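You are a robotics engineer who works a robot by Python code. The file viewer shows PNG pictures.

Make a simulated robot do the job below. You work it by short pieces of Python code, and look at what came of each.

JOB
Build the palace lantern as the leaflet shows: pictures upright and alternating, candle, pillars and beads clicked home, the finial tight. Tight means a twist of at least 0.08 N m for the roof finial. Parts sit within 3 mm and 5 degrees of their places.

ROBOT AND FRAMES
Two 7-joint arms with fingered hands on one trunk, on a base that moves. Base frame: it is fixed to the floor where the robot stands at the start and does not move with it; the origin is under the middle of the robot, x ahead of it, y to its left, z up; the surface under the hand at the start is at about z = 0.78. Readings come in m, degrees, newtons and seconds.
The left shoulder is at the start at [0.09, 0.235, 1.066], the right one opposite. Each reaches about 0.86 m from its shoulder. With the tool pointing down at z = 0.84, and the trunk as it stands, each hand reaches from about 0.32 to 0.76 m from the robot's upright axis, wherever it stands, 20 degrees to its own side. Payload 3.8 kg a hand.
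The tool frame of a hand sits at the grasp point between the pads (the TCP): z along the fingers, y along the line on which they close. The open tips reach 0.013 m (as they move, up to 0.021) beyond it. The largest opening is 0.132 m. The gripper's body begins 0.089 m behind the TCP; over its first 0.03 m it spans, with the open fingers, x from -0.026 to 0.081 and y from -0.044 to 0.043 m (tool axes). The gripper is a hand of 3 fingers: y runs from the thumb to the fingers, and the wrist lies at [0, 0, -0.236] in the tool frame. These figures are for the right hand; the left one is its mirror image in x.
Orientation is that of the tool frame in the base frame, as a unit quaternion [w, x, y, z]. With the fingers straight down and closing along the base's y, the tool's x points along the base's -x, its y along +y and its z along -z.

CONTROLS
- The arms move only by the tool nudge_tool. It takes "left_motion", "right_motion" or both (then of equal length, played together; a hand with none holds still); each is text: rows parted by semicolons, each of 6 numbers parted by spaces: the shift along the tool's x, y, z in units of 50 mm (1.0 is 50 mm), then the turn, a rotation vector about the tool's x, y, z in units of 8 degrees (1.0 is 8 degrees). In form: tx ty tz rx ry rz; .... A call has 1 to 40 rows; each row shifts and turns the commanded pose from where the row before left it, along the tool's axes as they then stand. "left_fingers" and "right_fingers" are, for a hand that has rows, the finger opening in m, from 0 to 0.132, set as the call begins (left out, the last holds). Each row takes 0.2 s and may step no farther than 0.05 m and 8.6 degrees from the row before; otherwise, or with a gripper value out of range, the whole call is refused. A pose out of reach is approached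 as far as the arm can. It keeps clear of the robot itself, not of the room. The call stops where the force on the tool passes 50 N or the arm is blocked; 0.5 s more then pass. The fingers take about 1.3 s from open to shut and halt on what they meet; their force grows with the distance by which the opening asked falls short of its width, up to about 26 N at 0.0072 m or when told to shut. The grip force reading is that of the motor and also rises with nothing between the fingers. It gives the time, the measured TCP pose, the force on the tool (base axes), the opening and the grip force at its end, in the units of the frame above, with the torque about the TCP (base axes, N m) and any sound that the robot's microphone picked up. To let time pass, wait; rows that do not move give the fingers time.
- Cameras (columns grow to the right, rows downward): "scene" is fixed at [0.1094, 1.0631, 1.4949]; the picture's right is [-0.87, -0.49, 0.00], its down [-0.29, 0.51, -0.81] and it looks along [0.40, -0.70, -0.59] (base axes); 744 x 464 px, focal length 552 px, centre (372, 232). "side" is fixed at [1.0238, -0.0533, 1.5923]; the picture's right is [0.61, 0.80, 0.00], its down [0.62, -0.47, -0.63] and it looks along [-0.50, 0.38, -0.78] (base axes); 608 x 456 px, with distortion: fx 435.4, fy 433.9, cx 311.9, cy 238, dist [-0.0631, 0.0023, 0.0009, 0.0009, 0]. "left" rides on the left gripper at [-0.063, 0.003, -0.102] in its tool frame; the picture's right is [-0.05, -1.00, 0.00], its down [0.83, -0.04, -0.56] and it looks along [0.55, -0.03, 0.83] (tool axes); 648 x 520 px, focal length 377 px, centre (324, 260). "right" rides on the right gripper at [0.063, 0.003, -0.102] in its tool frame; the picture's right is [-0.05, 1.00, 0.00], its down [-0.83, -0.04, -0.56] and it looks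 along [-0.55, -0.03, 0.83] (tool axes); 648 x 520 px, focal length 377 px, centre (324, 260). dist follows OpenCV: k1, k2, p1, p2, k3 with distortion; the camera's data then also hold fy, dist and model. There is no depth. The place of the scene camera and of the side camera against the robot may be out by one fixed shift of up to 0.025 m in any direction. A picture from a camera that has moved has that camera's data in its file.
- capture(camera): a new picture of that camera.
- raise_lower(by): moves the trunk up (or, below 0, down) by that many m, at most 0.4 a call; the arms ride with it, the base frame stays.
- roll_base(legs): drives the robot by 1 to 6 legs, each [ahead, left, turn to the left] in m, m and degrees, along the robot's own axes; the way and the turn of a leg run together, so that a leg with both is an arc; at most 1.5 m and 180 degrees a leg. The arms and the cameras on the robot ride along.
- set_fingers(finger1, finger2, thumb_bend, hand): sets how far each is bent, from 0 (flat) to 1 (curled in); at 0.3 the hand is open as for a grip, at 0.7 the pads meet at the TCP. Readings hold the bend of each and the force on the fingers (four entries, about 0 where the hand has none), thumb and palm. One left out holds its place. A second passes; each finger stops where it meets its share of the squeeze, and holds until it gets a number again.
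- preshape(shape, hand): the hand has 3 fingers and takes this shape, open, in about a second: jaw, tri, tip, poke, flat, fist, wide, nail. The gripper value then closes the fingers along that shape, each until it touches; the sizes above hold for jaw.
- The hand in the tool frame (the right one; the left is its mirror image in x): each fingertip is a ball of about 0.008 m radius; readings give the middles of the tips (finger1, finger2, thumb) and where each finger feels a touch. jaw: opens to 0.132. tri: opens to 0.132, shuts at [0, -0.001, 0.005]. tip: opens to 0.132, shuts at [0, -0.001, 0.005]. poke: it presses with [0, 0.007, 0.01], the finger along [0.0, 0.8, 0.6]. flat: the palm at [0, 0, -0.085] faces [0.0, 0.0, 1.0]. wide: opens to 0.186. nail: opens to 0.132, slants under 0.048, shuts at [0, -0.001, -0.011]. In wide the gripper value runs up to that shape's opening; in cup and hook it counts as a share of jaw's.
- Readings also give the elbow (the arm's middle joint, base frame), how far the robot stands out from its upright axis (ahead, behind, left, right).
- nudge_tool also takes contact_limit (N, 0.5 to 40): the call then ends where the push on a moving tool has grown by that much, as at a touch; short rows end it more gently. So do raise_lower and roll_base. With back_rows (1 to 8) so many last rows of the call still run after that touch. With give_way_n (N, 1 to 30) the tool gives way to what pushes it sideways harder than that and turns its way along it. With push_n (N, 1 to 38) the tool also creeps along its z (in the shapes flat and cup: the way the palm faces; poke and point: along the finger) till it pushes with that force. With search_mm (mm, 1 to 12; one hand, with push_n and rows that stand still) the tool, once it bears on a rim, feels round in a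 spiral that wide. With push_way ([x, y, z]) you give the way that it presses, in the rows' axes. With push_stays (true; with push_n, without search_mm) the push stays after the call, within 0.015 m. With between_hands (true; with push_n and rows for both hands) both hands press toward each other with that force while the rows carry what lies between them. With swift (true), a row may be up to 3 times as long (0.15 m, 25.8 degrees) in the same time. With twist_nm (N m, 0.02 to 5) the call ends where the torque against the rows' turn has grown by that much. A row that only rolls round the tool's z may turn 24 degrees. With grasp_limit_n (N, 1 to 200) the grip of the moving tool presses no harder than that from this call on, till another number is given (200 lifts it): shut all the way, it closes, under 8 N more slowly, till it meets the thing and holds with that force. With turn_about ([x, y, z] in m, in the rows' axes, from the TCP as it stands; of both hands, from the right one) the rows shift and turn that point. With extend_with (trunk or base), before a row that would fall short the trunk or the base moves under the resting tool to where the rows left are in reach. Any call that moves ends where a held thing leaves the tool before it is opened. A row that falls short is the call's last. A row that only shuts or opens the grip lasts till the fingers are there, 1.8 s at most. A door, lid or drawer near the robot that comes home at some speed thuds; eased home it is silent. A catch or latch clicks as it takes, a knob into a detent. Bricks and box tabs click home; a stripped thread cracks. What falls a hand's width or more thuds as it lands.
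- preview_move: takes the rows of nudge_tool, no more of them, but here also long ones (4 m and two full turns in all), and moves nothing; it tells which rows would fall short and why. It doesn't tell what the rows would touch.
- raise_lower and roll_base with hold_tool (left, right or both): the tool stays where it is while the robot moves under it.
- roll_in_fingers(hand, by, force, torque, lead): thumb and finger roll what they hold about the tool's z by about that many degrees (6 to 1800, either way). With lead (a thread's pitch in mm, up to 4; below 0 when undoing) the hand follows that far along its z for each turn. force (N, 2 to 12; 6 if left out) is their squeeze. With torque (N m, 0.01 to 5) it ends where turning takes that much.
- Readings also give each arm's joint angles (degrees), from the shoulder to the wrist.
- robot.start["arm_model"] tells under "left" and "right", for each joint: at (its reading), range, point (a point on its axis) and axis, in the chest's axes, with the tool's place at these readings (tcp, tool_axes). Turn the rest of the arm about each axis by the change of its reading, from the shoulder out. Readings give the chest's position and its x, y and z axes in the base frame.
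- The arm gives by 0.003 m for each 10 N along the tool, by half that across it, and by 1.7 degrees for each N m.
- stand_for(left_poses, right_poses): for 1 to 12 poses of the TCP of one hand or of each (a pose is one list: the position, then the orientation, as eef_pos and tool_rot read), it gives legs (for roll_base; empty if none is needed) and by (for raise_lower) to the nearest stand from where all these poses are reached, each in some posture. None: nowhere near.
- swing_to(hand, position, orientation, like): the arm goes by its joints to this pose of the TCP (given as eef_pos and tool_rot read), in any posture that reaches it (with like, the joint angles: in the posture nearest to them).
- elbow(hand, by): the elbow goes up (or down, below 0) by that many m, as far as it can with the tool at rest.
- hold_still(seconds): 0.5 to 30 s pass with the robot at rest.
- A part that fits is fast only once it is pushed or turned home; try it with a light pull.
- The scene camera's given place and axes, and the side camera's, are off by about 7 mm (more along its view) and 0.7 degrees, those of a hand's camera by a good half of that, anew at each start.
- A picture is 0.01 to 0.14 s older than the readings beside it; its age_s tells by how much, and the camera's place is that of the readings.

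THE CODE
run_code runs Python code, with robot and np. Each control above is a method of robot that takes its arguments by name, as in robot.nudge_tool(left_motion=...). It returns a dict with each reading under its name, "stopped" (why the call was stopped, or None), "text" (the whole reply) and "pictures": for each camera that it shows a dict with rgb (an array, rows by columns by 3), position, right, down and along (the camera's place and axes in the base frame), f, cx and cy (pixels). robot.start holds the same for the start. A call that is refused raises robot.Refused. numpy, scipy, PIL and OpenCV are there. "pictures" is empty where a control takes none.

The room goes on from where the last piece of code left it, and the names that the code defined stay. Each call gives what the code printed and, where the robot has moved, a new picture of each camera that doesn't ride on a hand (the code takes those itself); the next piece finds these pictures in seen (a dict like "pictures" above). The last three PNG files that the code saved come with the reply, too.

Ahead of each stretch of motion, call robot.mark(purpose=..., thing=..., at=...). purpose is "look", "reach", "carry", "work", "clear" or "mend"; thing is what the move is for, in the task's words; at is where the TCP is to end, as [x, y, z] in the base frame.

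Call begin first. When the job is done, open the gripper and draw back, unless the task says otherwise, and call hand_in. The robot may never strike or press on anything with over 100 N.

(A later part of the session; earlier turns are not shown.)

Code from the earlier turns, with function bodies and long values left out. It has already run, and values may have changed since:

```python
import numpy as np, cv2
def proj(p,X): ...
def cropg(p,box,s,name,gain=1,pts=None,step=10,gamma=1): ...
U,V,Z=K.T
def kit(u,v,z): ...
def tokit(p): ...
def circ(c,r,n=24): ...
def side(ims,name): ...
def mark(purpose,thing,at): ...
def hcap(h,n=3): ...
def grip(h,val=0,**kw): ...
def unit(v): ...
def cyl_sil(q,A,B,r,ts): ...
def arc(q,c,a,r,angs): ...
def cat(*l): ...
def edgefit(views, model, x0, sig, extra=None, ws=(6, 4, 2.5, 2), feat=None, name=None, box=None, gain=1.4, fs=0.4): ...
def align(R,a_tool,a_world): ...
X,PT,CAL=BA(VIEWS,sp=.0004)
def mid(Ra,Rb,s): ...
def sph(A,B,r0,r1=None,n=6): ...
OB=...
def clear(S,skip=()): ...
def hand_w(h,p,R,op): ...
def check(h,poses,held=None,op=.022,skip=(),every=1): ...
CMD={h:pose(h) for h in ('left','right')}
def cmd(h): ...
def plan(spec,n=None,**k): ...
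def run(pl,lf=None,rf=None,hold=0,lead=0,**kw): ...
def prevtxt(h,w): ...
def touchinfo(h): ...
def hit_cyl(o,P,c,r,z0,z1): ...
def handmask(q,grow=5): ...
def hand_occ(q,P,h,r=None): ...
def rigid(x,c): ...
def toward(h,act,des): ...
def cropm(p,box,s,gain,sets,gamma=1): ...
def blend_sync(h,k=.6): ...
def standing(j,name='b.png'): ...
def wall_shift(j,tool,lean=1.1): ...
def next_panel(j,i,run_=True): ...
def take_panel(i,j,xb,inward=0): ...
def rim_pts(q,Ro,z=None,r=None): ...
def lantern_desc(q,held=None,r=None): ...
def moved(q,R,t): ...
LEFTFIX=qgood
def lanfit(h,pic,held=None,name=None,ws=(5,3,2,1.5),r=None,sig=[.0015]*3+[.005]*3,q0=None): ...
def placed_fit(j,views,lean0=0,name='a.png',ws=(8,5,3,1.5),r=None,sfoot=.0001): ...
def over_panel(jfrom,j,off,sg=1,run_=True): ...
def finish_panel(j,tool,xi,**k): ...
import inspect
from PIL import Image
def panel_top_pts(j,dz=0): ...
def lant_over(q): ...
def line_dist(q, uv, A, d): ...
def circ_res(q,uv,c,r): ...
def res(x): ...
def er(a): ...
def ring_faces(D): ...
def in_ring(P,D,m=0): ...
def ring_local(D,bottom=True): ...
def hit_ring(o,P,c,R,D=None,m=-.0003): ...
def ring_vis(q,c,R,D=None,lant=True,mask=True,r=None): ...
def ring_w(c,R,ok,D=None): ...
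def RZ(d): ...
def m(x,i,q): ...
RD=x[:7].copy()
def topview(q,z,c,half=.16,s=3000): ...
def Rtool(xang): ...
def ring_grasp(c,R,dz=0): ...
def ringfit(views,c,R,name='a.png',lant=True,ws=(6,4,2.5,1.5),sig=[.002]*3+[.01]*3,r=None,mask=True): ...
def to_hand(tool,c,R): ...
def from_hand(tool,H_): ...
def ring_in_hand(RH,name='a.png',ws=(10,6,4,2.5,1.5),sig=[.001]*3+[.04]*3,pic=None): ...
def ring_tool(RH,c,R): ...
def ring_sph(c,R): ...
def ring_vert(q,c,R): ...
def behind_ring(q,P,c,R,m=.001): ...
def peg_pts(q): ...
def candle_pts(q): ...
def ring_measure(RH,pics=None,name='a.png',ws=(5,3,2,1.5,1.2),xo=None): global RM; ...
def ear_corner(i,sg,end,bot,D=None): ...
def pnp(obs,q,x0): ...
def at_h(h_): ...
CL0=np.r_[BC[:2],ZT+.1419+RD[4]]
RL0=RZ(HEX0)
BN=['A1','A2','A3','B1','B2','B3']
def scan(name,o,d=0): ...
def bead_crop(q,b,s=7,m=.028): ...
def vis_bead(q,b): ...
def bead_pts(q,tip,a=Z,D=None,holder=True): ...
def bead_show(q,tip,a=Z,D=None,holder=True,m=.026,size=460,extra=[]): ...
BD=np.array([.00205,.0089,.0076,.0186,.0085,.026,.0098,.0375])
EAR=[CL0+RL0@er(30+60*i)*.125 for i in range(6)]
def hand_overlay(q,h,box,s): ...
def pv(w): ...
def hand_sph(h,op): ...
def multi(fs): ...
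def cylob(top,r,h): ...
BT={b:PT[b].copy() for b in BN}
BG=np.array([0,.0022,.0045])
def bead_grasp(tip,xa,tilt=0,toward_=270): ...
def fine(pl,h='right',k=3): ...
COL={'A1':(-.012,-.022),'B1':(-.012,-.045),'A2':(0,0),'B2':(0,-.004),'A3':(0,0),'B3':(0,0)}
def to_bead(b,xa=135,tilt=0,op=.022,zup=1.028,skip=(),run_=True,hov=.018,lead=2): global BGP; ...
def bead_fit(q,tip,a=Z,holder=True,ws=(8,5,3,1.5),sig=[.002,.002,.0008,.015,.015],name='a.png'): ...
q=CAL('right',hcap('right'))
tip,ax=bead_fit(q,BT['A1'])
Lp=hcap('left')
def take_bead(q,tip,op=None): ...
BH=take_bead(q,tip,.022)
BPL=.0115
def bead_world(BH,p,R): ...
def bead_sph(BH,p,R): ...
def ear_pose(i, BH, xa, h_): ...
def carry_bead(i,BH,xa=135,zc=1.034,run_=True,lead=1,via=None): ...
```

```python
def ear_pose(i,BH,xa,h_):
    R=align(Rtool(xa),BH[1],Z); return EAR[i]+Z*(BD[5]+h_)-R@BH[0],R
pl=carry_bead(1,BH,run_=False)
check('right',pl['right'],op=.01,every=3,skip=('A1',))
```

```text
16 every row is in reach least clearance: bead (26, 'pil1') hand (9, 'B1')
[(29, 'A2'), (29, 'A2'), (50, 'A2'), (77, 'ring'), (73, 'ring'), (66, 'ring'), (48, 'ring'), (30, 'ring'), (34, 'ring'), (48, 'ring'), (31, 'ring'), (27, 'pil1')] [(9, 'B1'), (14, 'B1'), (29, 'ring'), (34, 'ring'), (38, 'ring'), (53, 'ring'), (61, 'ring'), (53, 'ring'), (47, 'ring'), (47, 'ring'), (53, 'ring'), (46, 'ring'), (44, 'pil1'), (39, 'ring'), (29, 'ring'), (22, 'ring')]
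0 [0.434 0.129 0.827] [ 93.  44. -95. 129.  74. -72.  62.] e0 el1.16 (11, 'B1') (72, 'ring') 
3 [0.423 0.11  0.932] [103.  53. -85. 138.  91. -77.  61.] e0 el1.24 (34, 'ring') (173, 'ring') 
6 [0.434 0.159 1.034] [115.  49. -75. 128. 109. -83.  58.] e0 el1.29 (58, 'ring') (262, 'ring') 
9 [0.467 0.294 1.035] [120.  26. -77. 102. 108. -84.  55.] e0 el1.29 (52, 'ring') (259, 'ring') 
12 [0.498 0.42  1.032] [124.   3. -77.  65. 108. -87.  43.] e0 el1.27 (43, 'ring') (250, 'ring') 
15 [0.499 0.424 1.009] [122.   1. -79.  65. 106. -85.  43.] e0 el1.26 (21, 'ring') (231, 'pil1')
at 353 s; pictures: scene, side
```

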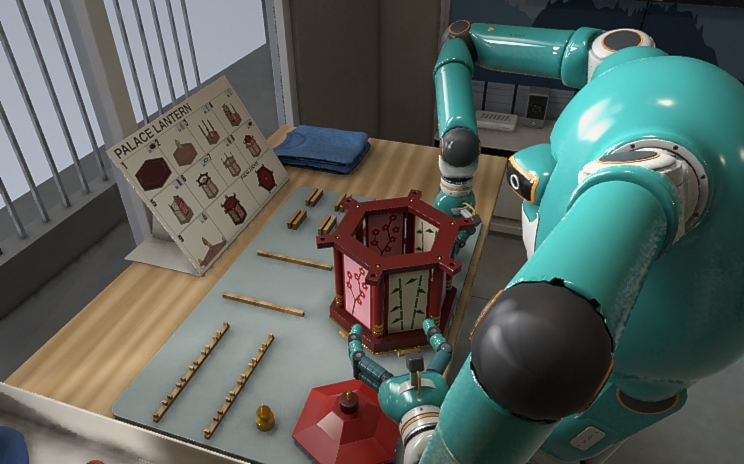

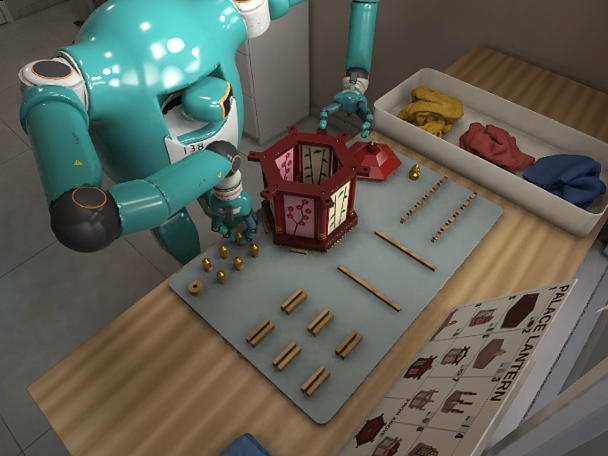

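```python
r=carry_bead(1,BH); touchinfo('right')
Rp=hcap('right'); Lp=hcap('left')
q=CAL('right',Rp); t_,a_=bead_fit(q,*bead_world(BH,*q['tool']),False,ws=(4,2.5,1.5),sig=[.0005,.0005,.0002,.02,.02],name=None)
cropg(Rp,(200,60,500,420),2.6,'a.png',1.5); cropg(Lp,(240,0,360,110),8,'b.png',1.5)
```

```text
16 every row is in reach least clearance: bead (26, 'pil1') hand (9, 'B1')
t 356.8 stopped: 
  right kit [0.4972 0.4228 1.0101] F [-0.19, 0.27, 0.04] T [0.0, -0.05, 0.01] open 0.0073 grip 16.0 q [123, 1, -79, 65, 107, -85, 43]
   lag right [-1.6 -1.5  1. ] [-0.05  0.38  0.12]
right open 0.0073 forces [11.6, 6.5, 0.0, 0.0, 13.9, 0.0] 
 tips [[12.0, 13.8, 4.9], [-11.9, 8.1, 3.8], [-0.2, -10.1, 2.6]] 
 touch [[8.1, 10.1, 4.4], [-8.0, 5.9, 3.7], [-0.3, -5.1, 3.9]]
bead middle in hand [-0.06  4.66  4.49] axis lean [2.17 2.15] sd [0.21 0.15 0.41] [0.54 0.94] e 0.24 19
at 357 s; pictures: scene, side, a.png, b.png
```

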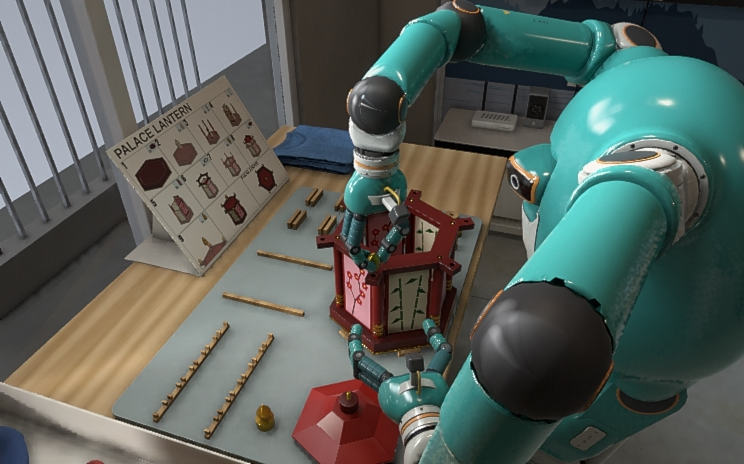

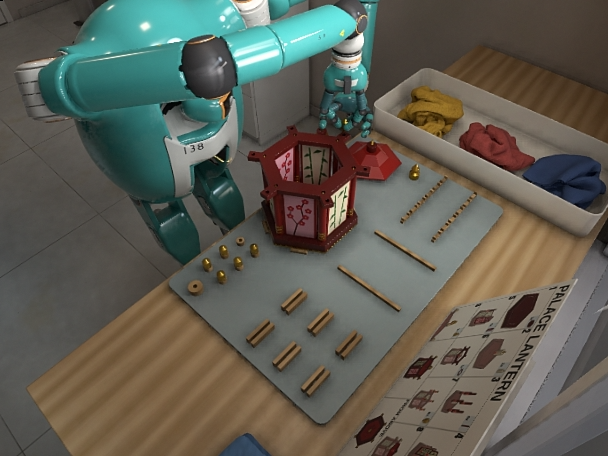

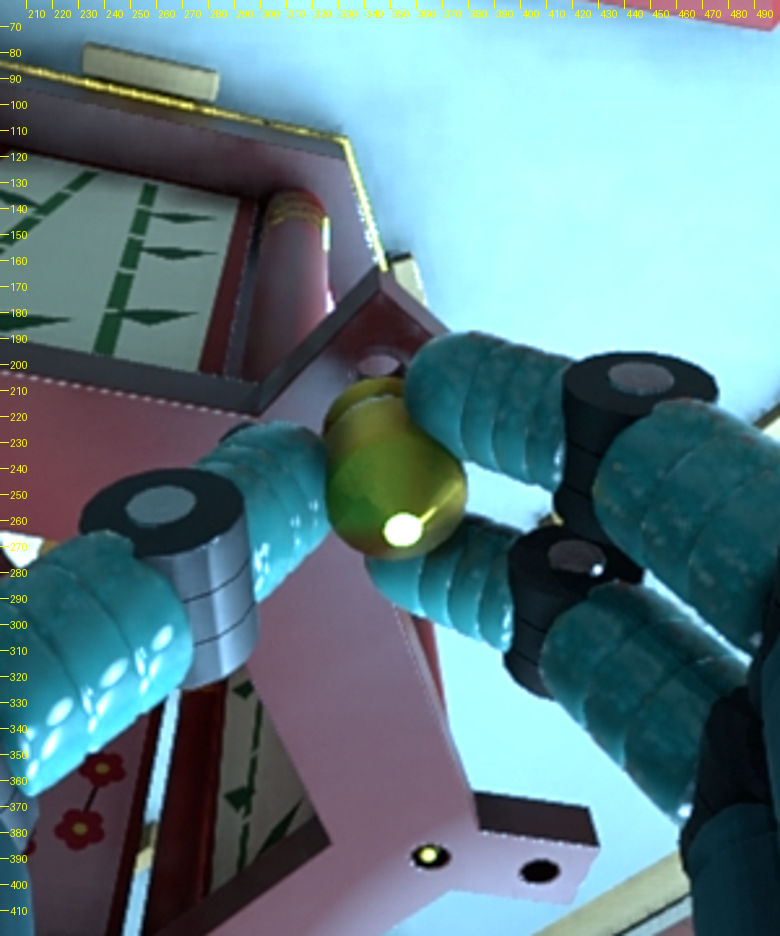

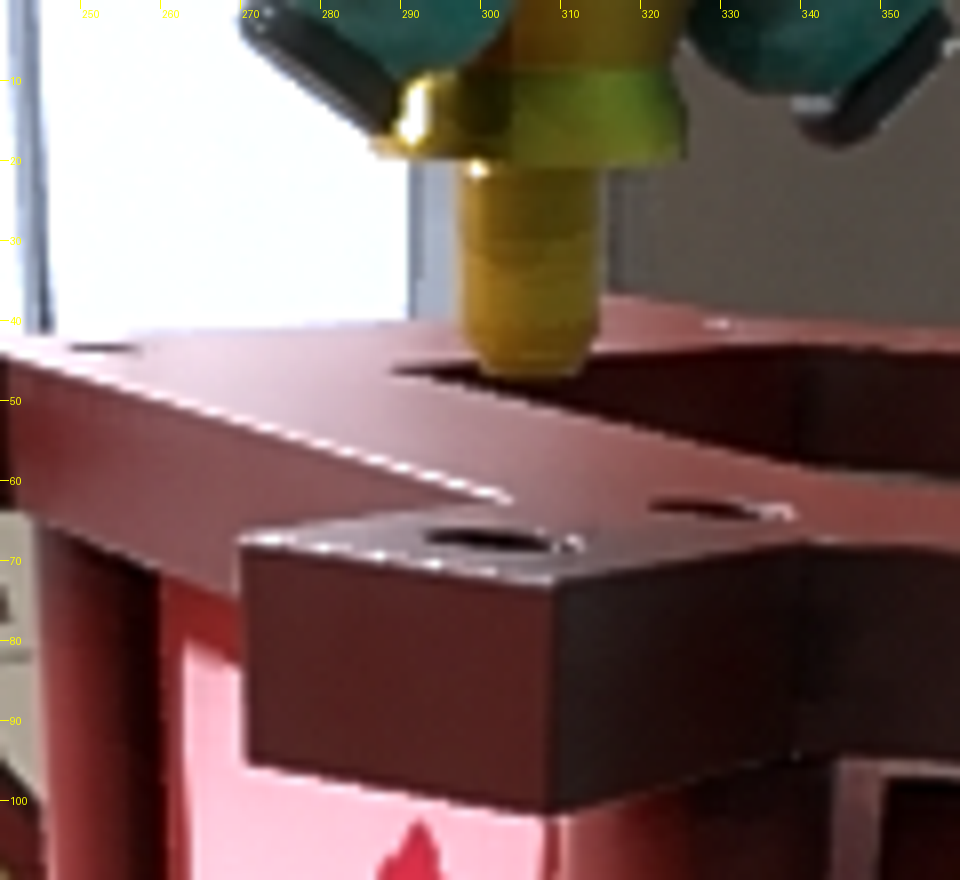

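```python
BD=np.array([.00205,.0089,.0076,.0186,.0083,.0227,.0098,.0375]); BPL=.0094; BPR=.00355
def bead_side(q,tip,a,D=None,pl=None,pr=None):
    D=BD if D is None else D; r0,r1,h1,h2,r3,h3=D[:6]; pl=pl or BPL; pr=pr or BPR
    return cat(cyl_sil(q,tip-a*h3,tip-a*(h3+pl-.002),pr,[.2,.4,.6,.8,.95]),arc(q,tip-a*(h3+pl),a,.0025,[-35,0,35]),arc(q,tip-a*h3,a,r3,[-60,-45,-33,33,45,60]),cyl_sil(q,tip-a*(h3-.001),tip-a*h3,r3-.0002,[.3]))
def ring_feats(q,c,R,left):
    Pl,Tl,kind,_=ring_local(RD); Pw=c+Pl@R.T; ok=ring_vis(q,c,R,mask=not left)
    if left:
        ok&=(kind<2)&~behind_ring(q,Pw,c,R,-.0002); f=((q['position']-Pw)*(ring_local(RD)[3]@R.T)).sum(1)/np.linalg.norm(q['position']-Pw,axis=1); ok&=f>.15
    ok&=~hand_occ(q,Pw,'right')
    for i,t in BEADS.items(): ok&=~hit_cyl(q['position'],Pw,t,.0105,t[2]-.022,t[2])
    A=(Pw[ok],Tl[ok]@R.T)
    if left: v=c+ring_vert(q,c,R)@R.T; v=v[~hand_occ(q,v,'right')]; A=cat(A,(v,np.tile(Z,(len(v),1))))
    return A
BEADS={}
def bead_measure(i,BH,pics=None,left=True,ws=(5,3,2,1.3),dims=False,name='a.png',sigb=[.0005,.0005,.0003,.02,.02]):
    global BM_
    pics=pics or {h:hcap(h) for h in (('right','left') if left else ('right',))}; BM_=pics
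    qr=CAL('right',pics['right']); t0,a0=bead_world(BH,*qr['tool'])
    def occ(q,P): return hit_cyl(q['position'],P,t0,.0095,t0[2]-.023,t0[2])
    P,T=ring_feats(qr,CL0,RL0,False); ok=~occ(qr,P); P,T=P[ok],T[ok]
    def m0(x,k,q): Rr,t=rigid(x,EAR[i]); return P@Rr.T+t,T@Rr.T
    x0,sd_,e=edgefit([qr],m0,np.zeros(6),[.002]*3+[.005]*3,ws=(10,7,4,2.5,1.5)); qr=moved(qr,*rigid(x0,EAR[i])); VV=[qr]
    print('ring seen off by',(tokit(x0[:3])*1e3).round(2),np.degrees(tokit(x0[3:])).round(2),'e',round(e,2),len(P))
    if left: ql=dict(LEFTFIX); ql['rgb']=pics['left']['rgb']; ql.pop('hm',None); VV.append(ql)
    pt,Rt=qr['tool']; t0,a0=bead_world(BH,pt,Rt); F=[]; OKB=[]
    for k,q in enumerate(VV):
        P,T=ring_feats(q,CL0,RL0,k==1); ok=~occ(q,P); F.append((P[ok],T[ok])); q.setdefault('hm',handmask(q))
        Pb=(bead_side(q,t0,a0) if k else bead_pts(q,t0,a0,None,False))[0]; uv=proj(q,Pb); ok=(uv[:,1]>2.5)&(uv[:,0]<645)
        ok&=~(hm_tight(q)[np.clip(uv[:,1].astype(int),0,519),np.clip(uv[:,0].astype(int),0,647)])
        if k:
            for j,t in BEADS.items(): ok&=~hit_cyl(q['position'],Pb,t,.0098,t[2]-.022,t[2])
        OKB.append(ok)
    def un(x):
        Rr,t=rigid(x[8:14],EAR[i]); tool=(Rr.T@(pt-t),Rr.T@Rt); a=unit(BH[1]+np.r_[x[3:5],0]); return tool,(BH[0]+x[:3]+(a-BH[1])*.0128,a)
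    def gm(x,k,q):
        tool,B=un(x); t,a=bead_world(B,*tool); D=BD.copy(); D[5]+=x[5]
        P,T=bead_side(q,t,a,D,BPL+x[6],BPR+x[7]) if k else bead_pts(q,t,a,D,False); P,T=cat(F[k],(P[OKB[k]],T[OKB[k]])); Rr,tr=rigid(x[8+6*k:14+6*k],EAR[i]); return P@Rr.T+tr,T@Rr.T
    x,sd_,e=edgefit(VV,gm,np.zeros(8+6*len(VV)),list(sigb)+([.0005,.0005,.0002] if dims else [1e-6]*3)+[.001]*3+[.003]*3+([.001]*3+[.002]*3)*left,ws=ws)
    tool,B=un(x); t,a=bead_world(B,*tool); end=t-a*(BD[5]+BPL+x[5]+x[6])
    print('peg end off the hole',(tokit(end-EAR[i])*1e3).round(2),'lean',np.degrees(tokit(a))[:2].round(2),'| in hand',((B[0]-B[1]*.0128)*1e3).round(2),np.degrees(B[1][:2]).round(2),'e',round(e,2),[o.sum() for o in OKB],(x[5:8]*1e3).round(2) if dims else '')
    if name:
        ims=[]
        for k,q in enumerate(VV):
            u0=proj(q,(EAR[i]+Z*(.008 if k else .012))[None])[0]; r_=(.022 if k else .032)*377/((EAR[i]-q['position'])@q['along']); Rr,tr=rigid(x[8+6*k:14+6*k],EAR[i])
            ims.append(cropm(q,(int(u0[0]-r_),int(u0[1]-r_),int(u0[0]+r_),int(u0[1]+r_)),760/(2*r_),1.6,[(proj(q,gm(x,k,q)[0]),(255,0,255)),(proj(q,circ(EAR[i],.0037,12)@Rr.T+tr),(0,255,0))]))
        side(ims,name)
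    return tool,B
def hm_tight(q):
    import cv2
    a=q['rgb'].astype(float); m=(a[...,1]>a[...,0]*1.5+4)&(a[...,2]>a[...,1]*.75)
    return cv2.dilate(cv2.morphologyEx(m.astype(np.uint8),cv2.MORPH_OPEN,np.ones((3,3))),np.ones((5,5)))>0
BH1=(q['tool'][1].T@(t_-q['tool'][0]),q['tool'][1].T@a_)
tool,BH2=bead_measure(1,BH1,{'right':Rp,'left':Lp},dims=True)
```

```text
ring seen off by [-0.28 -0.6   0.53] [ 0.16 -0.    0.31] e 0.22 139
peg end off the hole [ 1.27 -1.86  7.74] lean [-1.84  4.39] | in hand [-1.07  4.75  5.02] [4.82 2.22] e 0.19 [np.int64(19), np.int64(21)] [0.1  1.61 1.45]
at 357 s; pictures: a.png
```

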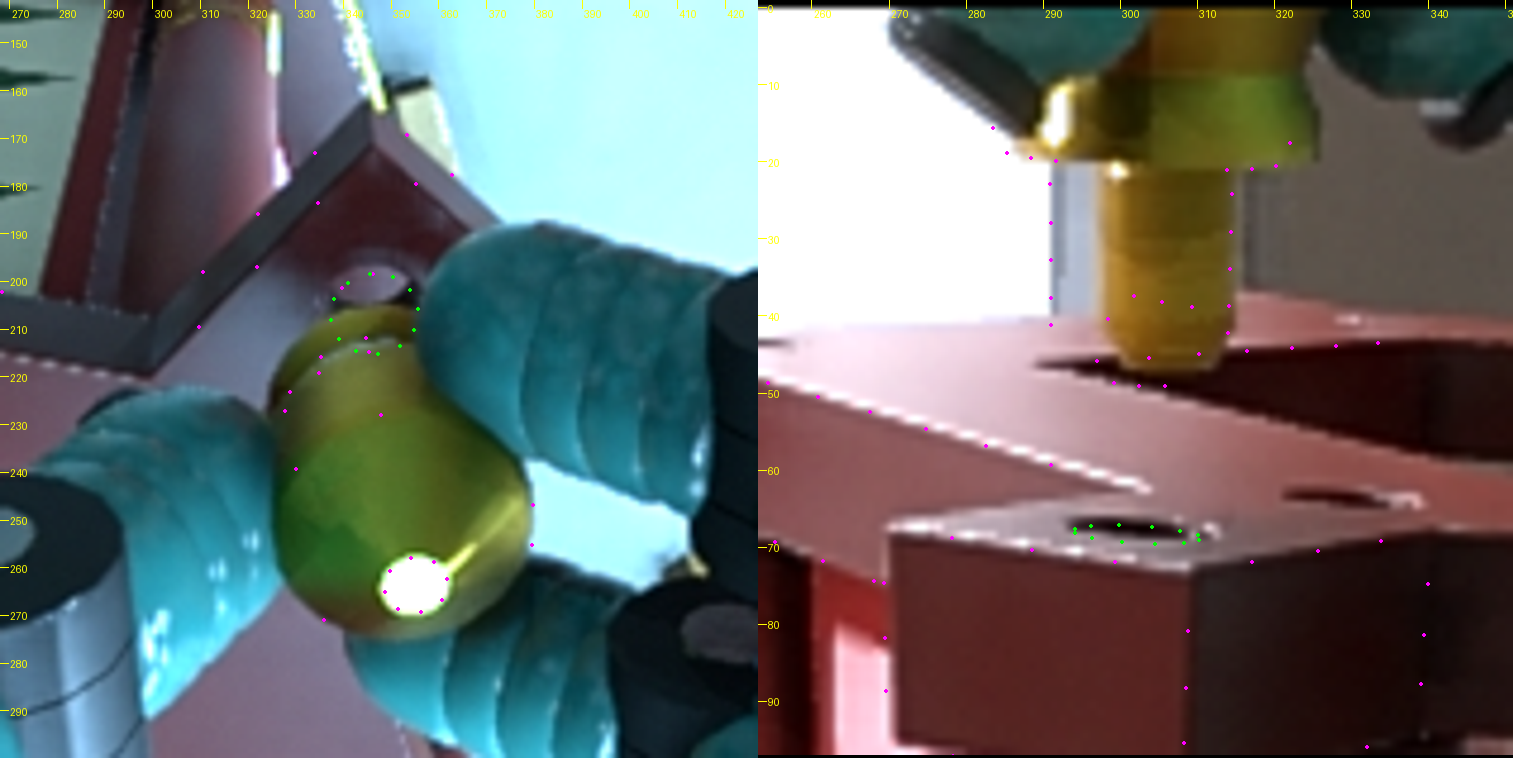

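```python
BD=np.array([.00205,.0089,.0076,.0186,.0089,.0235,.0098,.0375]); BPL=.0103; BPR=.0038
def yfeat(q):
    a=q['rgb'].astype(float)+6; y=(np.minimum(a[...,0],a[...,1]*1.3)-a[...,2])/(a.sum(2)/3+10); return np.clip(y,0,.6)*120
def bead_side(q,tip,a,D=None,pl=None,pr=None):
    D=BD if D is None else D; r0,r1,h1,h2,r3,h3=D[:6]; pl=pl or BPL; pr=pr or BPR
    return cat(cyl_sil(q,tip-a*h3,tip-a*(h3+pl-.002),pr,[.3,.5,.7,.9]),arc(q,tip-a*(h3+pl),a,.0028,[-35,0,35]),arc(q,tip-a*h3,a,r3,[-60,-48,-36,36,48,60]),cyl_sil(q,tip-a*(h3-.001),tip-a*h3,r3-.0001,[.3]))
def bead_measure(i,BH,pics=None,left=True,ws=(5,3,2,1.3),dims=False,name='a.png',sigb=[.0005,.0005,.0003,.02,.02]):
    global BM_
    pics=pics or {h:hcap(h) for h in (('right','left') if left else ('right',))}; BM_=pics
    qr=CAL('right',pics['right']); t0,a0=bead_world(BH,*qr['tool'])
    def occ(q,P): return hit_cyl(q['position'],P,t0,.0098,t0[2]-.024,t0[2])|hit_cyl(q['position'],P,t0,.005,t0[2]-.035,t0[2])
    P,T=ring_feats(qr,CL0,RL0,False); ok=~occ(qr,P); P,T=P[ok],T[ok]
    def m0(x,k,q): Rr,t=rigid(x,EAR[i]); return P@Rr.T+t,T@Rr.T
    x0,sd_,e=edgefit([qr],m0,np.zeros(6),[.002]*3+[.005]*3,ws=(10,7,4,2.5,1.5)); qr=moved(qr,*rigid(x0,EAR[i])); VV=[qr]
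    print('ring seen off by',(tokit(x0[:3])*1e3).round(2),np.degrees(tokit(x0[3:])).round(2),'e',round(e,2),len(P))
    if left: ql=dict(LEFTFIX); ql['rgb']=pics['left']['rgb']; ql.pop('hm',None); VV.append(ql)
    pt,Rt=qr['tool']; t0,a0=bead_world(BH,pt,Rt); F=[]; OKB=[]
    for k,q in enumerate(VV):
        P,T=ring_feats(q,CL0,RL0,k==1); ok=~occ(q,P); F.append((P[ok],T[ok]))
        Pb=(bead_side(q,t0,a0) if k else bead_pts(q,t0,a0,None,False))[0]; uv=proj(q,Pb); ok=(uv[:,1]>2.5)&(uv[:,0]<645)
        ok&=~(hm_tight(q)[np.clip(uv[:,1].astype(int),0,519),np.clip(uv[:,0].astype(int),0,647)])
        if k:
            for j,t in BEADS.items(): ok&=~hit_cyl(q['position'],Pb,t,.0098,t[2]-.023,t[2])
        OKB.append(ok)
    def un(x):
        Rr,t=rigid(x[9:15],EAR[i]); tool=(Rr.T@(pt-t),Rr.T@Rt); a=unit(BH[1]+np.r_[x[3:5],0]); return tool,(BH[0]+x[:3]+(a-BH[1])*.0128,a)
    def gm(x,k,q):
        tool,B=un(x); t,a=bead_world(B,*tool); D=BD.copy(); D[5]+=x[5]; D[4]+=x[8]; kk=min(k,1)
        if k==1: P,T=F[1]
        elif k==2: P,T=[v[OKB[1]] for v in bead_side(q,t,a,D,BPL+x[6],BPR+x[7])]
        else: P,T=cat(F[0],[v[OKB[0]] for v in bead_pts(q,t,a,D,False)])
        Rr,tr=rigid(x[9+6*kk:15+6*kk],EAR[i]); return P@Rr.T+tr,T@Rr.T
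    V3=VV+([dict(VV[1],yel=1)] if left else [])
    x,sd_,e=edgefit(V3,gm,np.zeros(9+6*len(VV)),list(sigb)+([.0005,.0005,.0002,.0002] if dims else [1e-6]*4)+[.001]*3+[.003]*3+([.001]*3+[.002]*3)*left,ws=ws,feat=lambda q:yfeat(q) if 'yel' in q else np.sqrt(q['rgb'].astype(float)+4)*8)
    tool,B=un(x); t,a=bead_world(B,*tool); end=t-a*(BD[5]+BPL+x[5]+x[6])
    print('peg end off the hole',(tokit(end-EAR[i])*1e3).round(2),'lean',np.degrees(tokit(a))[:2].round(2),'| in hand',((B[0]-B[1]*.0128)*1e3).round(2),np.degrees(B[1][:2]).round(2),'e',round(e,2),[int(o.sum()) for o in OKB],(x[5:9]*1e3).round(2) if dims else '')
    if name:
        ims=[]
        for k,q in enumerate(VV):
            u0=proj(q,(EAR[i]+Z*(.008 if k else .012))[None])[0]; r_=(.022 if k else .032)*377/((EAR[i]-q['position'])@q['along']); Rr,tr=rigid(x[9+6*k:15+6*k],EAR[i])
            ims.append(cropm(q,(int(u0[0]-r_),int(u0[1]-r_),int(u0[0]+r_),int(u0[1]+r_)),760/(2*r_),1.6,[(proj(q,gm(x,kk,q)[0]),(255,0,255)) for kk in ((1,2) if k else (0,))]+[(proj(q,circ(EAR[i],.0041,12)@Rr.T+tr),(0,255,0))]))
        side(ims,name)
    return tool,B
BH1=(np.array([0,.0046,.0045-.0128]),np.array([0,0.,-1]))
tool,BH2=bead_measure(1,BH1,{'right':Rp,'left':Lp},dims=True)
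Image.fromarray(np.clip(yfeat(Lp)*3.5,0,255).astype(np.uint8)).crop((240,0,360,110)).resize((600,550),Image.BICUBIC).save('b.png')
```

```text
ring seen off by [-0.26 -0.59  0.54] [0.16 0.   0.31] e 0.22 138
peg end off the hole [-1.19 -0.63  8.37] lean [0.31 3.72] | in hand [0.85 4.41 2.81] [2.83 3.29] e 0.19 [19, 19] [ 1.51  0.11 -0.14 -0.56]
at 357 s; pictures: a.png, b.png
```

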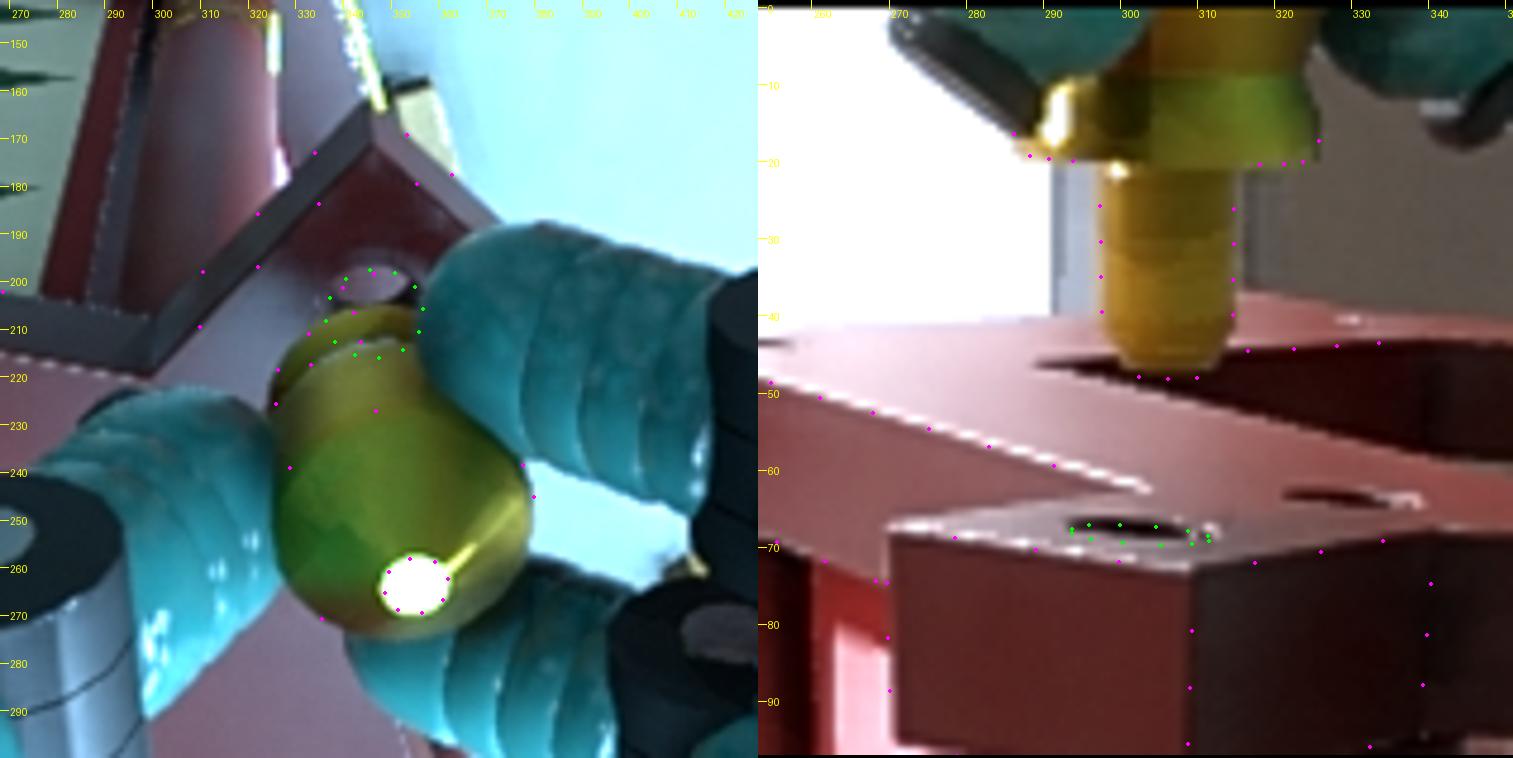

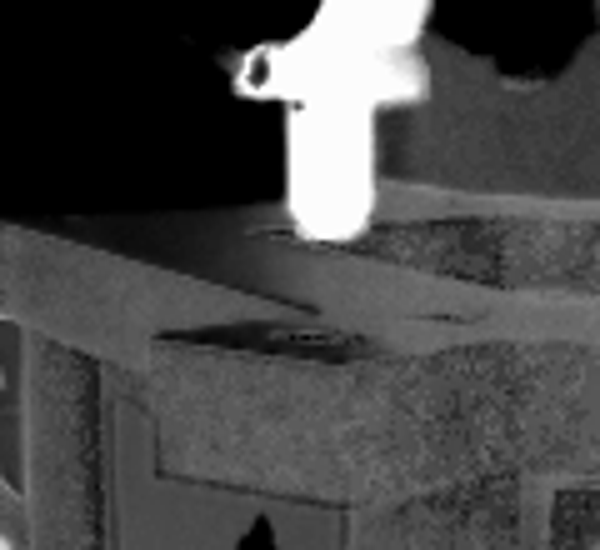

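```python
BD[4]=.00835; BD[5]=.025; BPL=.0102; BPR=.00365
def bead_down(i,tool,B,xa,h_=.002,n=3):
    pd_,Rd_=toward('right',tool,ear_pose(i,B,xa,BPL+h_)); pc,Rc=cmd('right')
    return run({'right':[(pc+(pd_-pc)*[a,a,b],mid(Rc,Rd_,a)) for a,b in ((.6,.35),(1,.75),(1,1))]},hold=2)
r=bead_down(1,tool,BH2,128)
tool,BH3=bead_measure(1,BH2,sigb=[.0003,.0003,.0002,.01,.01])
```

```text
t 357.9 stopped: 
  right kit [0.498  0.4239 1.0025] F [-0.06, -0.11, -0.19] T [0.03, -0.01, 0.01] open 0.0073 grip 16.3 q [121, 4, -80, 71, 105, -80, 52]
   lag right [-1.5  0.3  0.2] [0.07 0.24 0.04]
ring seen off by [-0.48  0.55  0.16] [ 0.11 -0.1   0.29] e 0.18 125
peg end off the hole [0.43 0.59 1.72] lean [-0.24 -0.12] | in hand [0.85 4.39 2.71] [2.95 3.16] e 0.19 [21, 19]
at 358 s; pictures: scene, side, a.png
```

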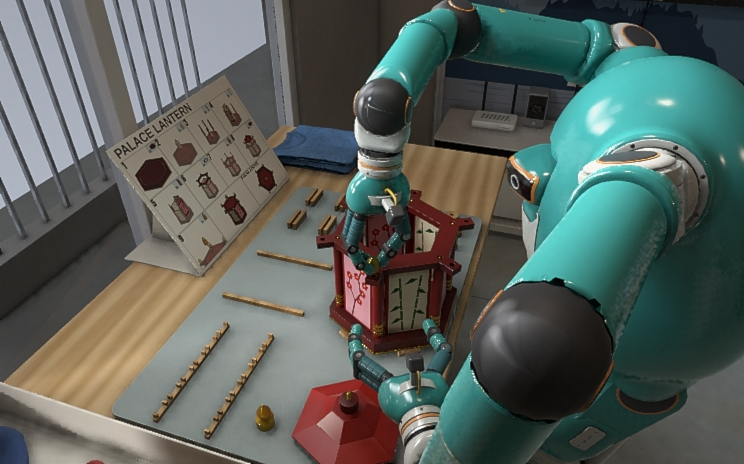

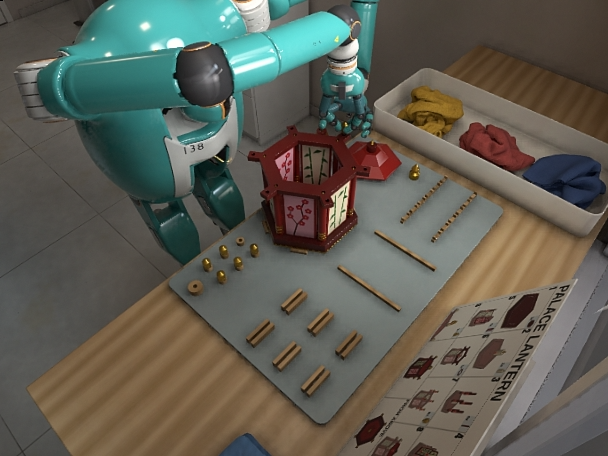

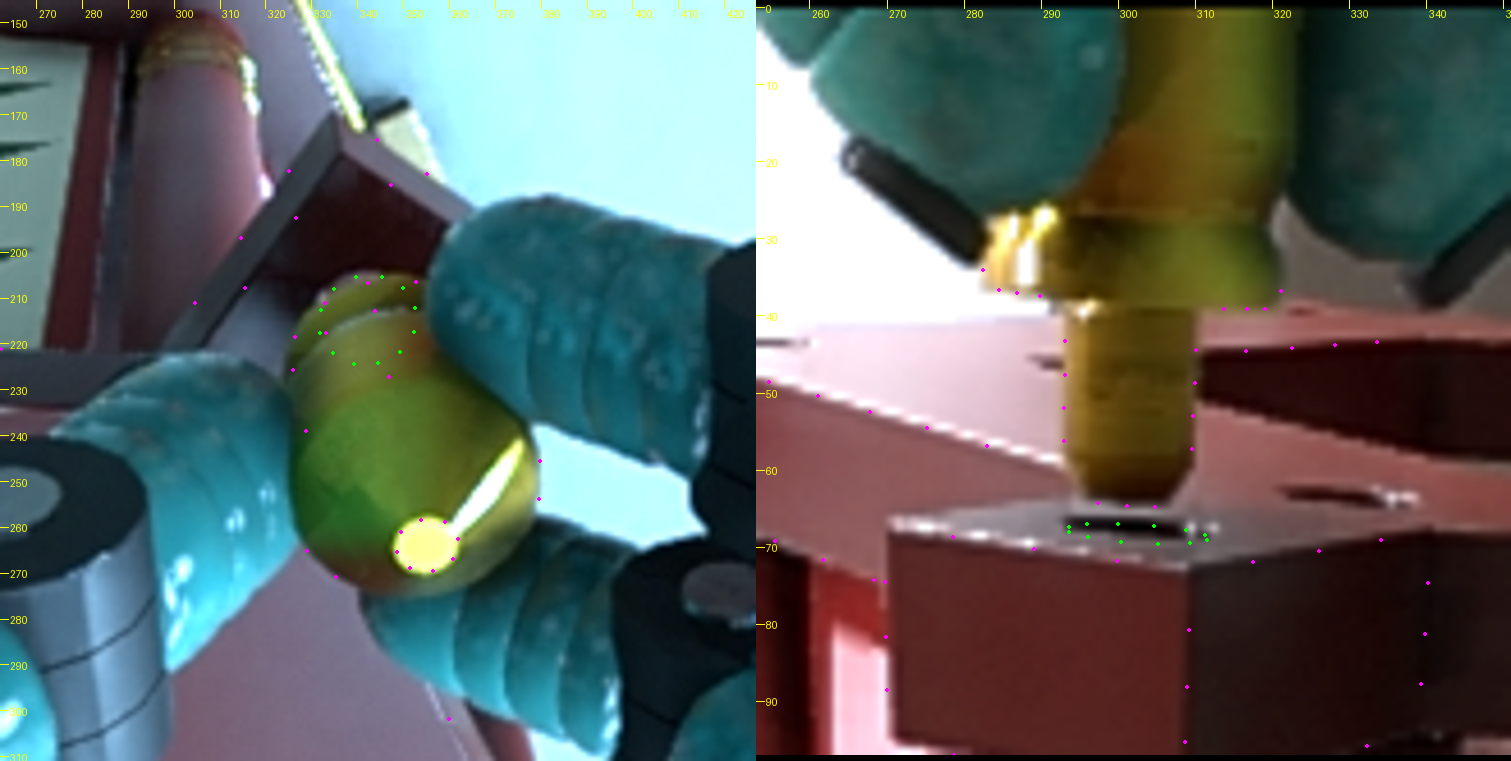

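```python
def heard(r): return [l for l in r['text'].split('\n') if 'heard' in l]
def bead_enter(i,tool,B,lim=4.,k=.85,over=.0012):
    t,a=bead_world(B,*tool); end=t-a*(BD[5]+BPL); d=EAR[i]-end; h0=-d[2]; pc,Rc=cmd('right'); p0=pc+np.r_[d[:2]*k,d[2]]
    hs=[min(h0,.001),0,-.0015,-.004,-.007,-.009,-BPL,-BPL-over/2,-BPL-over]
    mark('work','bead',p0-Z*BPL)
    r=run({'right':[(p0+Z*h_,Rc) for h_ in hs]},contact_limit=lim); print('commanded foot height',round((CMD['right'][0][2]-p0[2]+BPL)*1e3,1),heard(r)); return r
r=bead_enter(1,tool,BH3); touchinfo('right')
Lp=hcap('left'); Rp=hcap('right'); cropg(Lp,(185,0,645,120),4,'a.png',2); cropg(Lp,(255,20,355,100),9,'b.png',1.8)
```

```text
t 360.2 stopped: stopped in row 9 (right hand): the force on the tool changed by as much as was asked; the commanded pose now l | heard: snap
  right kit [0.4979 0.4226 0.9909] F [-0.9, 1.0, 0.5] T [-0.04, -0.03, 0.0] open 0.0079 grip 16.0 q [120, 4, -80, 72, 104, -80, 53]
   lag right [-1.2 -0.5  0. ] [-0.09  0.2   0.04]
commanded foot height 0.5 ['heard: snap']
right open 0.0079 forces [13.6, 6.7, 0.0, 0.1, 14.5, 0.0] 
 tips [[11.4, 13.4, 5.2], [-11.9, 8.1, 3.8], [-0.2, -10.1, 2.6]] 
 touch [[8.0, 9.8, 5.2], [-8.2, 7.5, 4.4], [0.2, -4.9, 4.8]]
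at 360 s; pictures: scene, side, a.png, b.png
```

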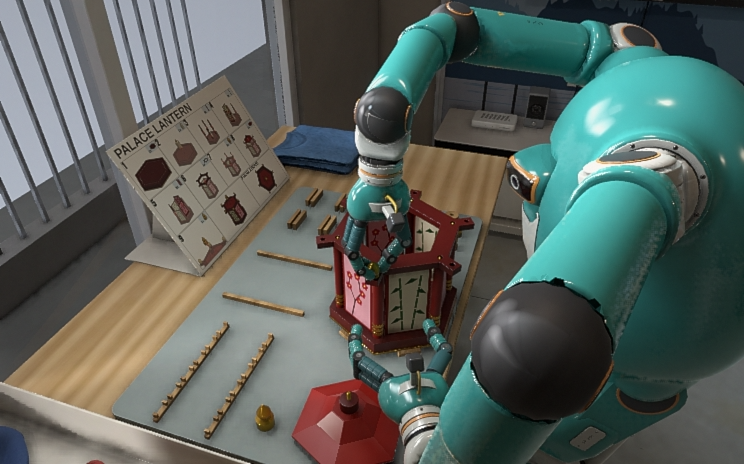

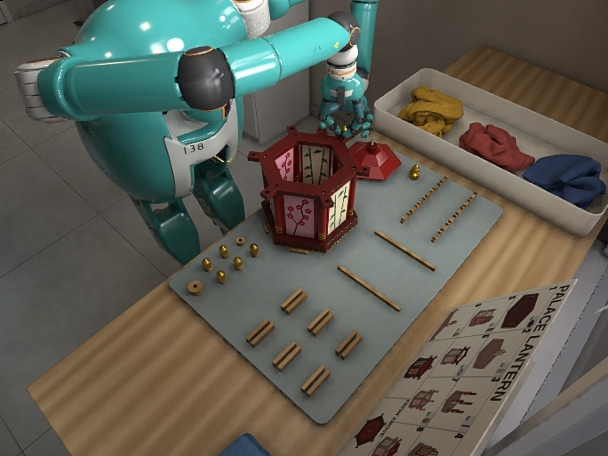

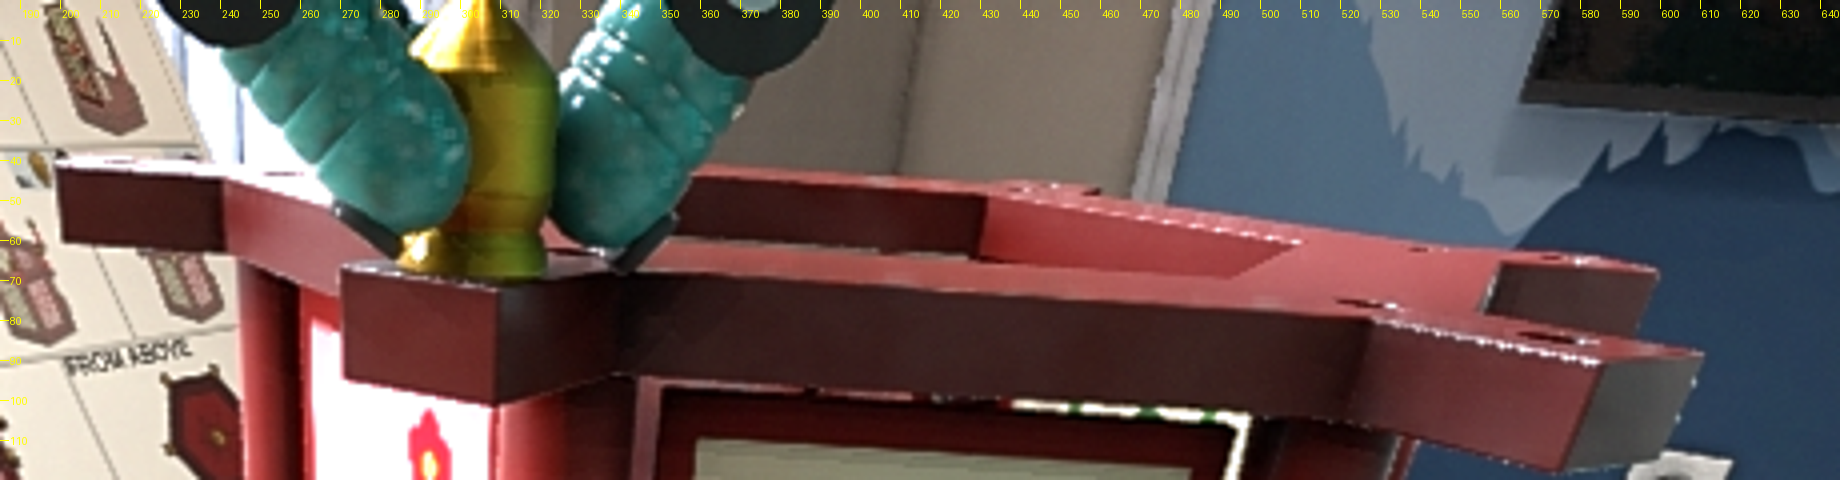

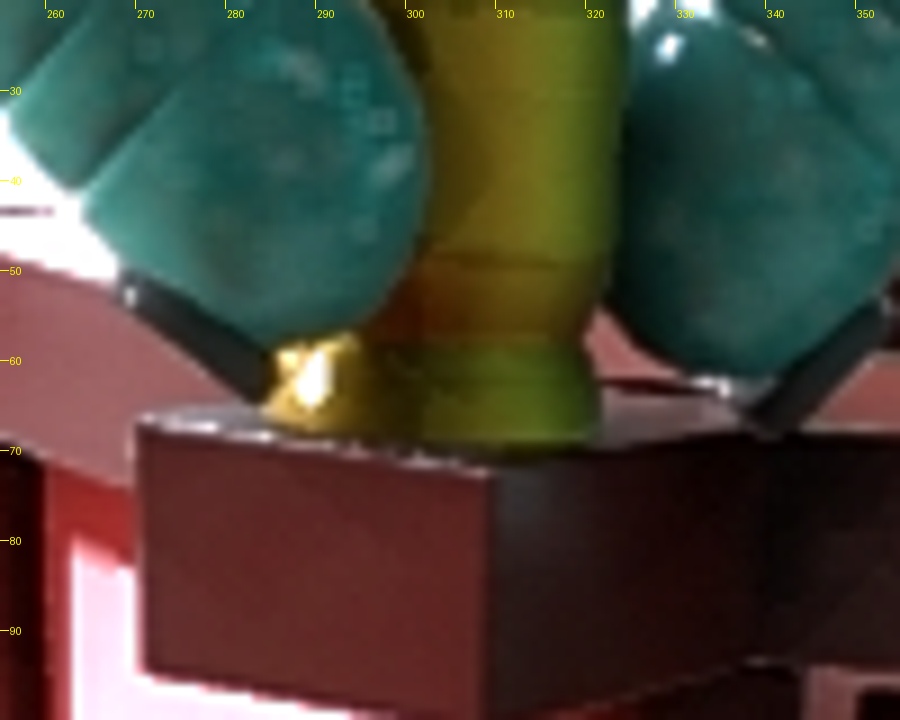

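```python
def bead_pull(i,up=.0016):
    L0_=hcap('left'); R0_=hcap('right'); blend_sync('right',.5); pc,Rc=cmd('right')
    r=run({'right':[(pc+Z*up*s,Rc) for s in (.5,1)]},hold=2); L1_=hcap('left'); R1_=hcap('right'); print(heard(r))
    ql=dict(LEFTFIX); u0=proj(ql,(EAR[i]+Z*.002)[None])[0]; r_=.02*377/((EAR[i]-ql['position'])@ql['along']); bx=(int(u0[0]-r_),int(u0[1]-r_),int(u0[0]+r_),int(u0[1]+r_))
    side([cropg(p,bx,480/(2*r_),None,2) for p in (L0_,L1_)]+[cropg(p,(290,160,400,270),480/110,None,1.6) for p in (R0_,R1_)],'b.png')
    return r
r=bead_pull(1)
```

```text
t 361.1 stopped: 
  right kit [0.4972 0.422  0.9925] F [-0.08, -0.11, -0.77] T [-0.02, 0.0, -0.02] open 0.0078 grip 16.2 q [120, 4, -80, 72, 104, -80, 53]
   lag right [-1.3 -0.8  0. ] [-0.07  0.15  0.03]
[]
at 361 s; pictures: scene, side, b.png
```

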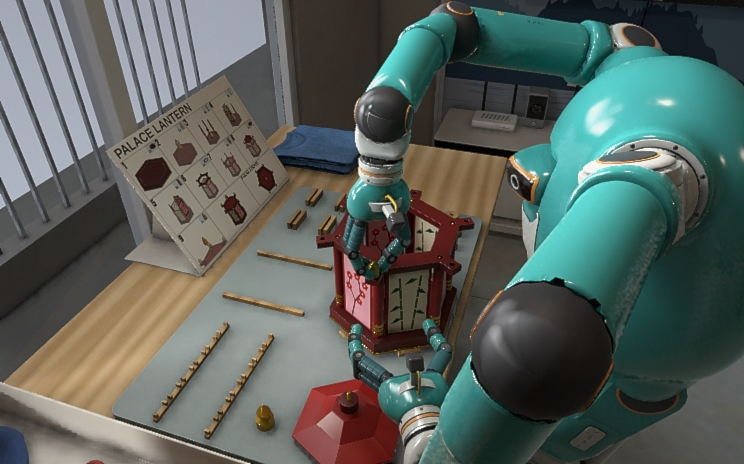

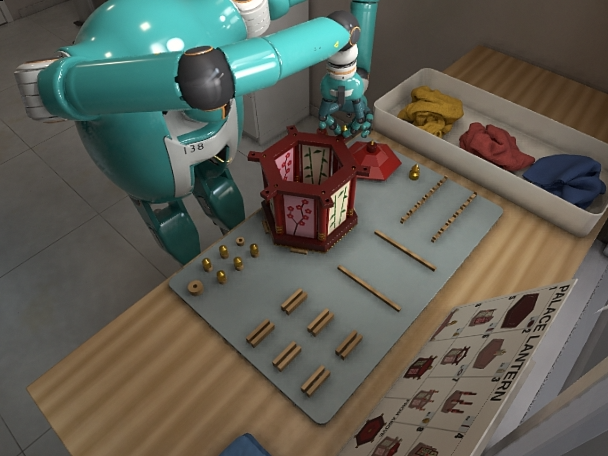

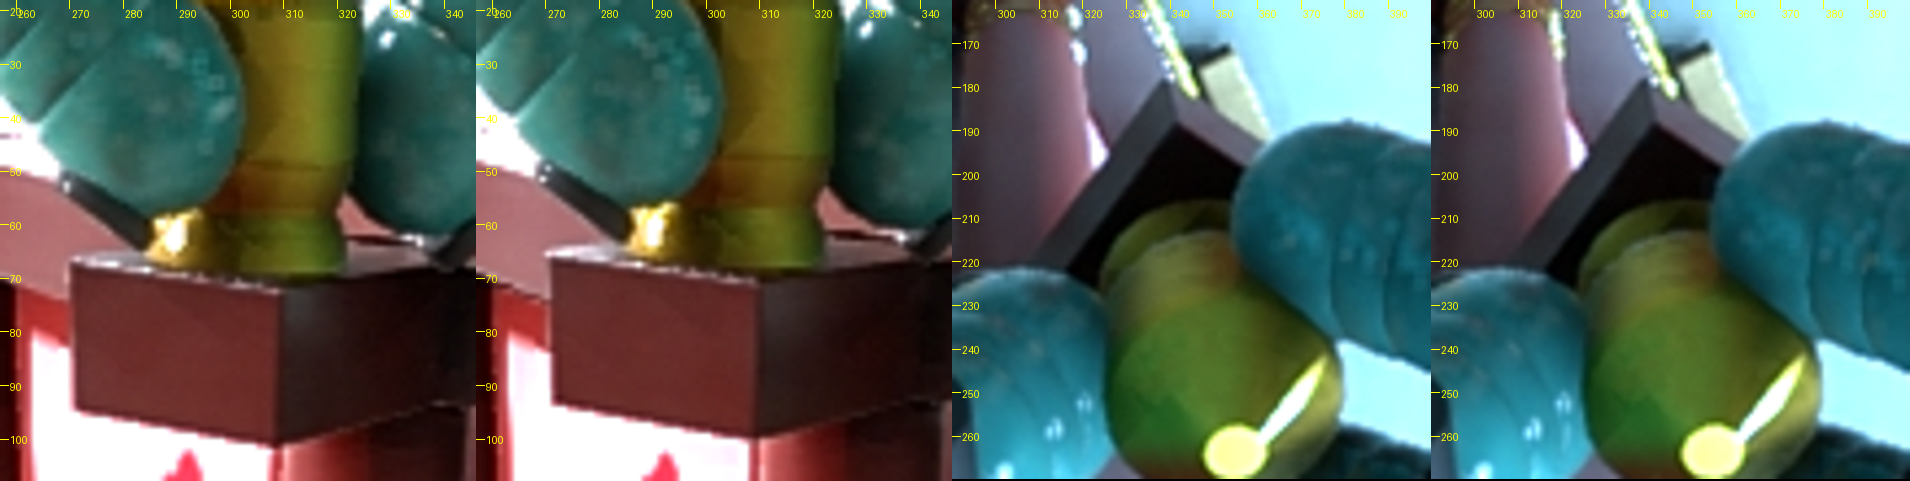

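```python
def bead_done(i):
    BEADS[i]=EAR[i]+Z*.026; OB[f'bead{i}']=multi([cylob(BEADS[i]-Z*.004,.0092,.022),cylob(BEADS[i],.006,.01)])
bead_done(1)
for b in BN: BT[b]=np.r_[PT[b][:2],.8308]+kit(-.0008,-.0015,0)
BD[1]=.0088
pl=to_bead('B1',tilt=10,zup=1.03,skip=('bead1','ring'),run_=False)
```

```text
15 every row is in reach least clearance (15, 'pil1') 0
[(23, 'pil1'), (16, 'bead1'), (34, 'bead1'), (52, 'ring'), (46, 'ring'), (41, 'ring'), (43, 'pil4'), (41, 'ring'), (31, 'ring'), (38, 'ring'), (34, 'ring'), (33, 'ring'), (26, 'B2'), (20, 'B2'), (18, 'ring')]
at 361 s; pictures: scene, side
```

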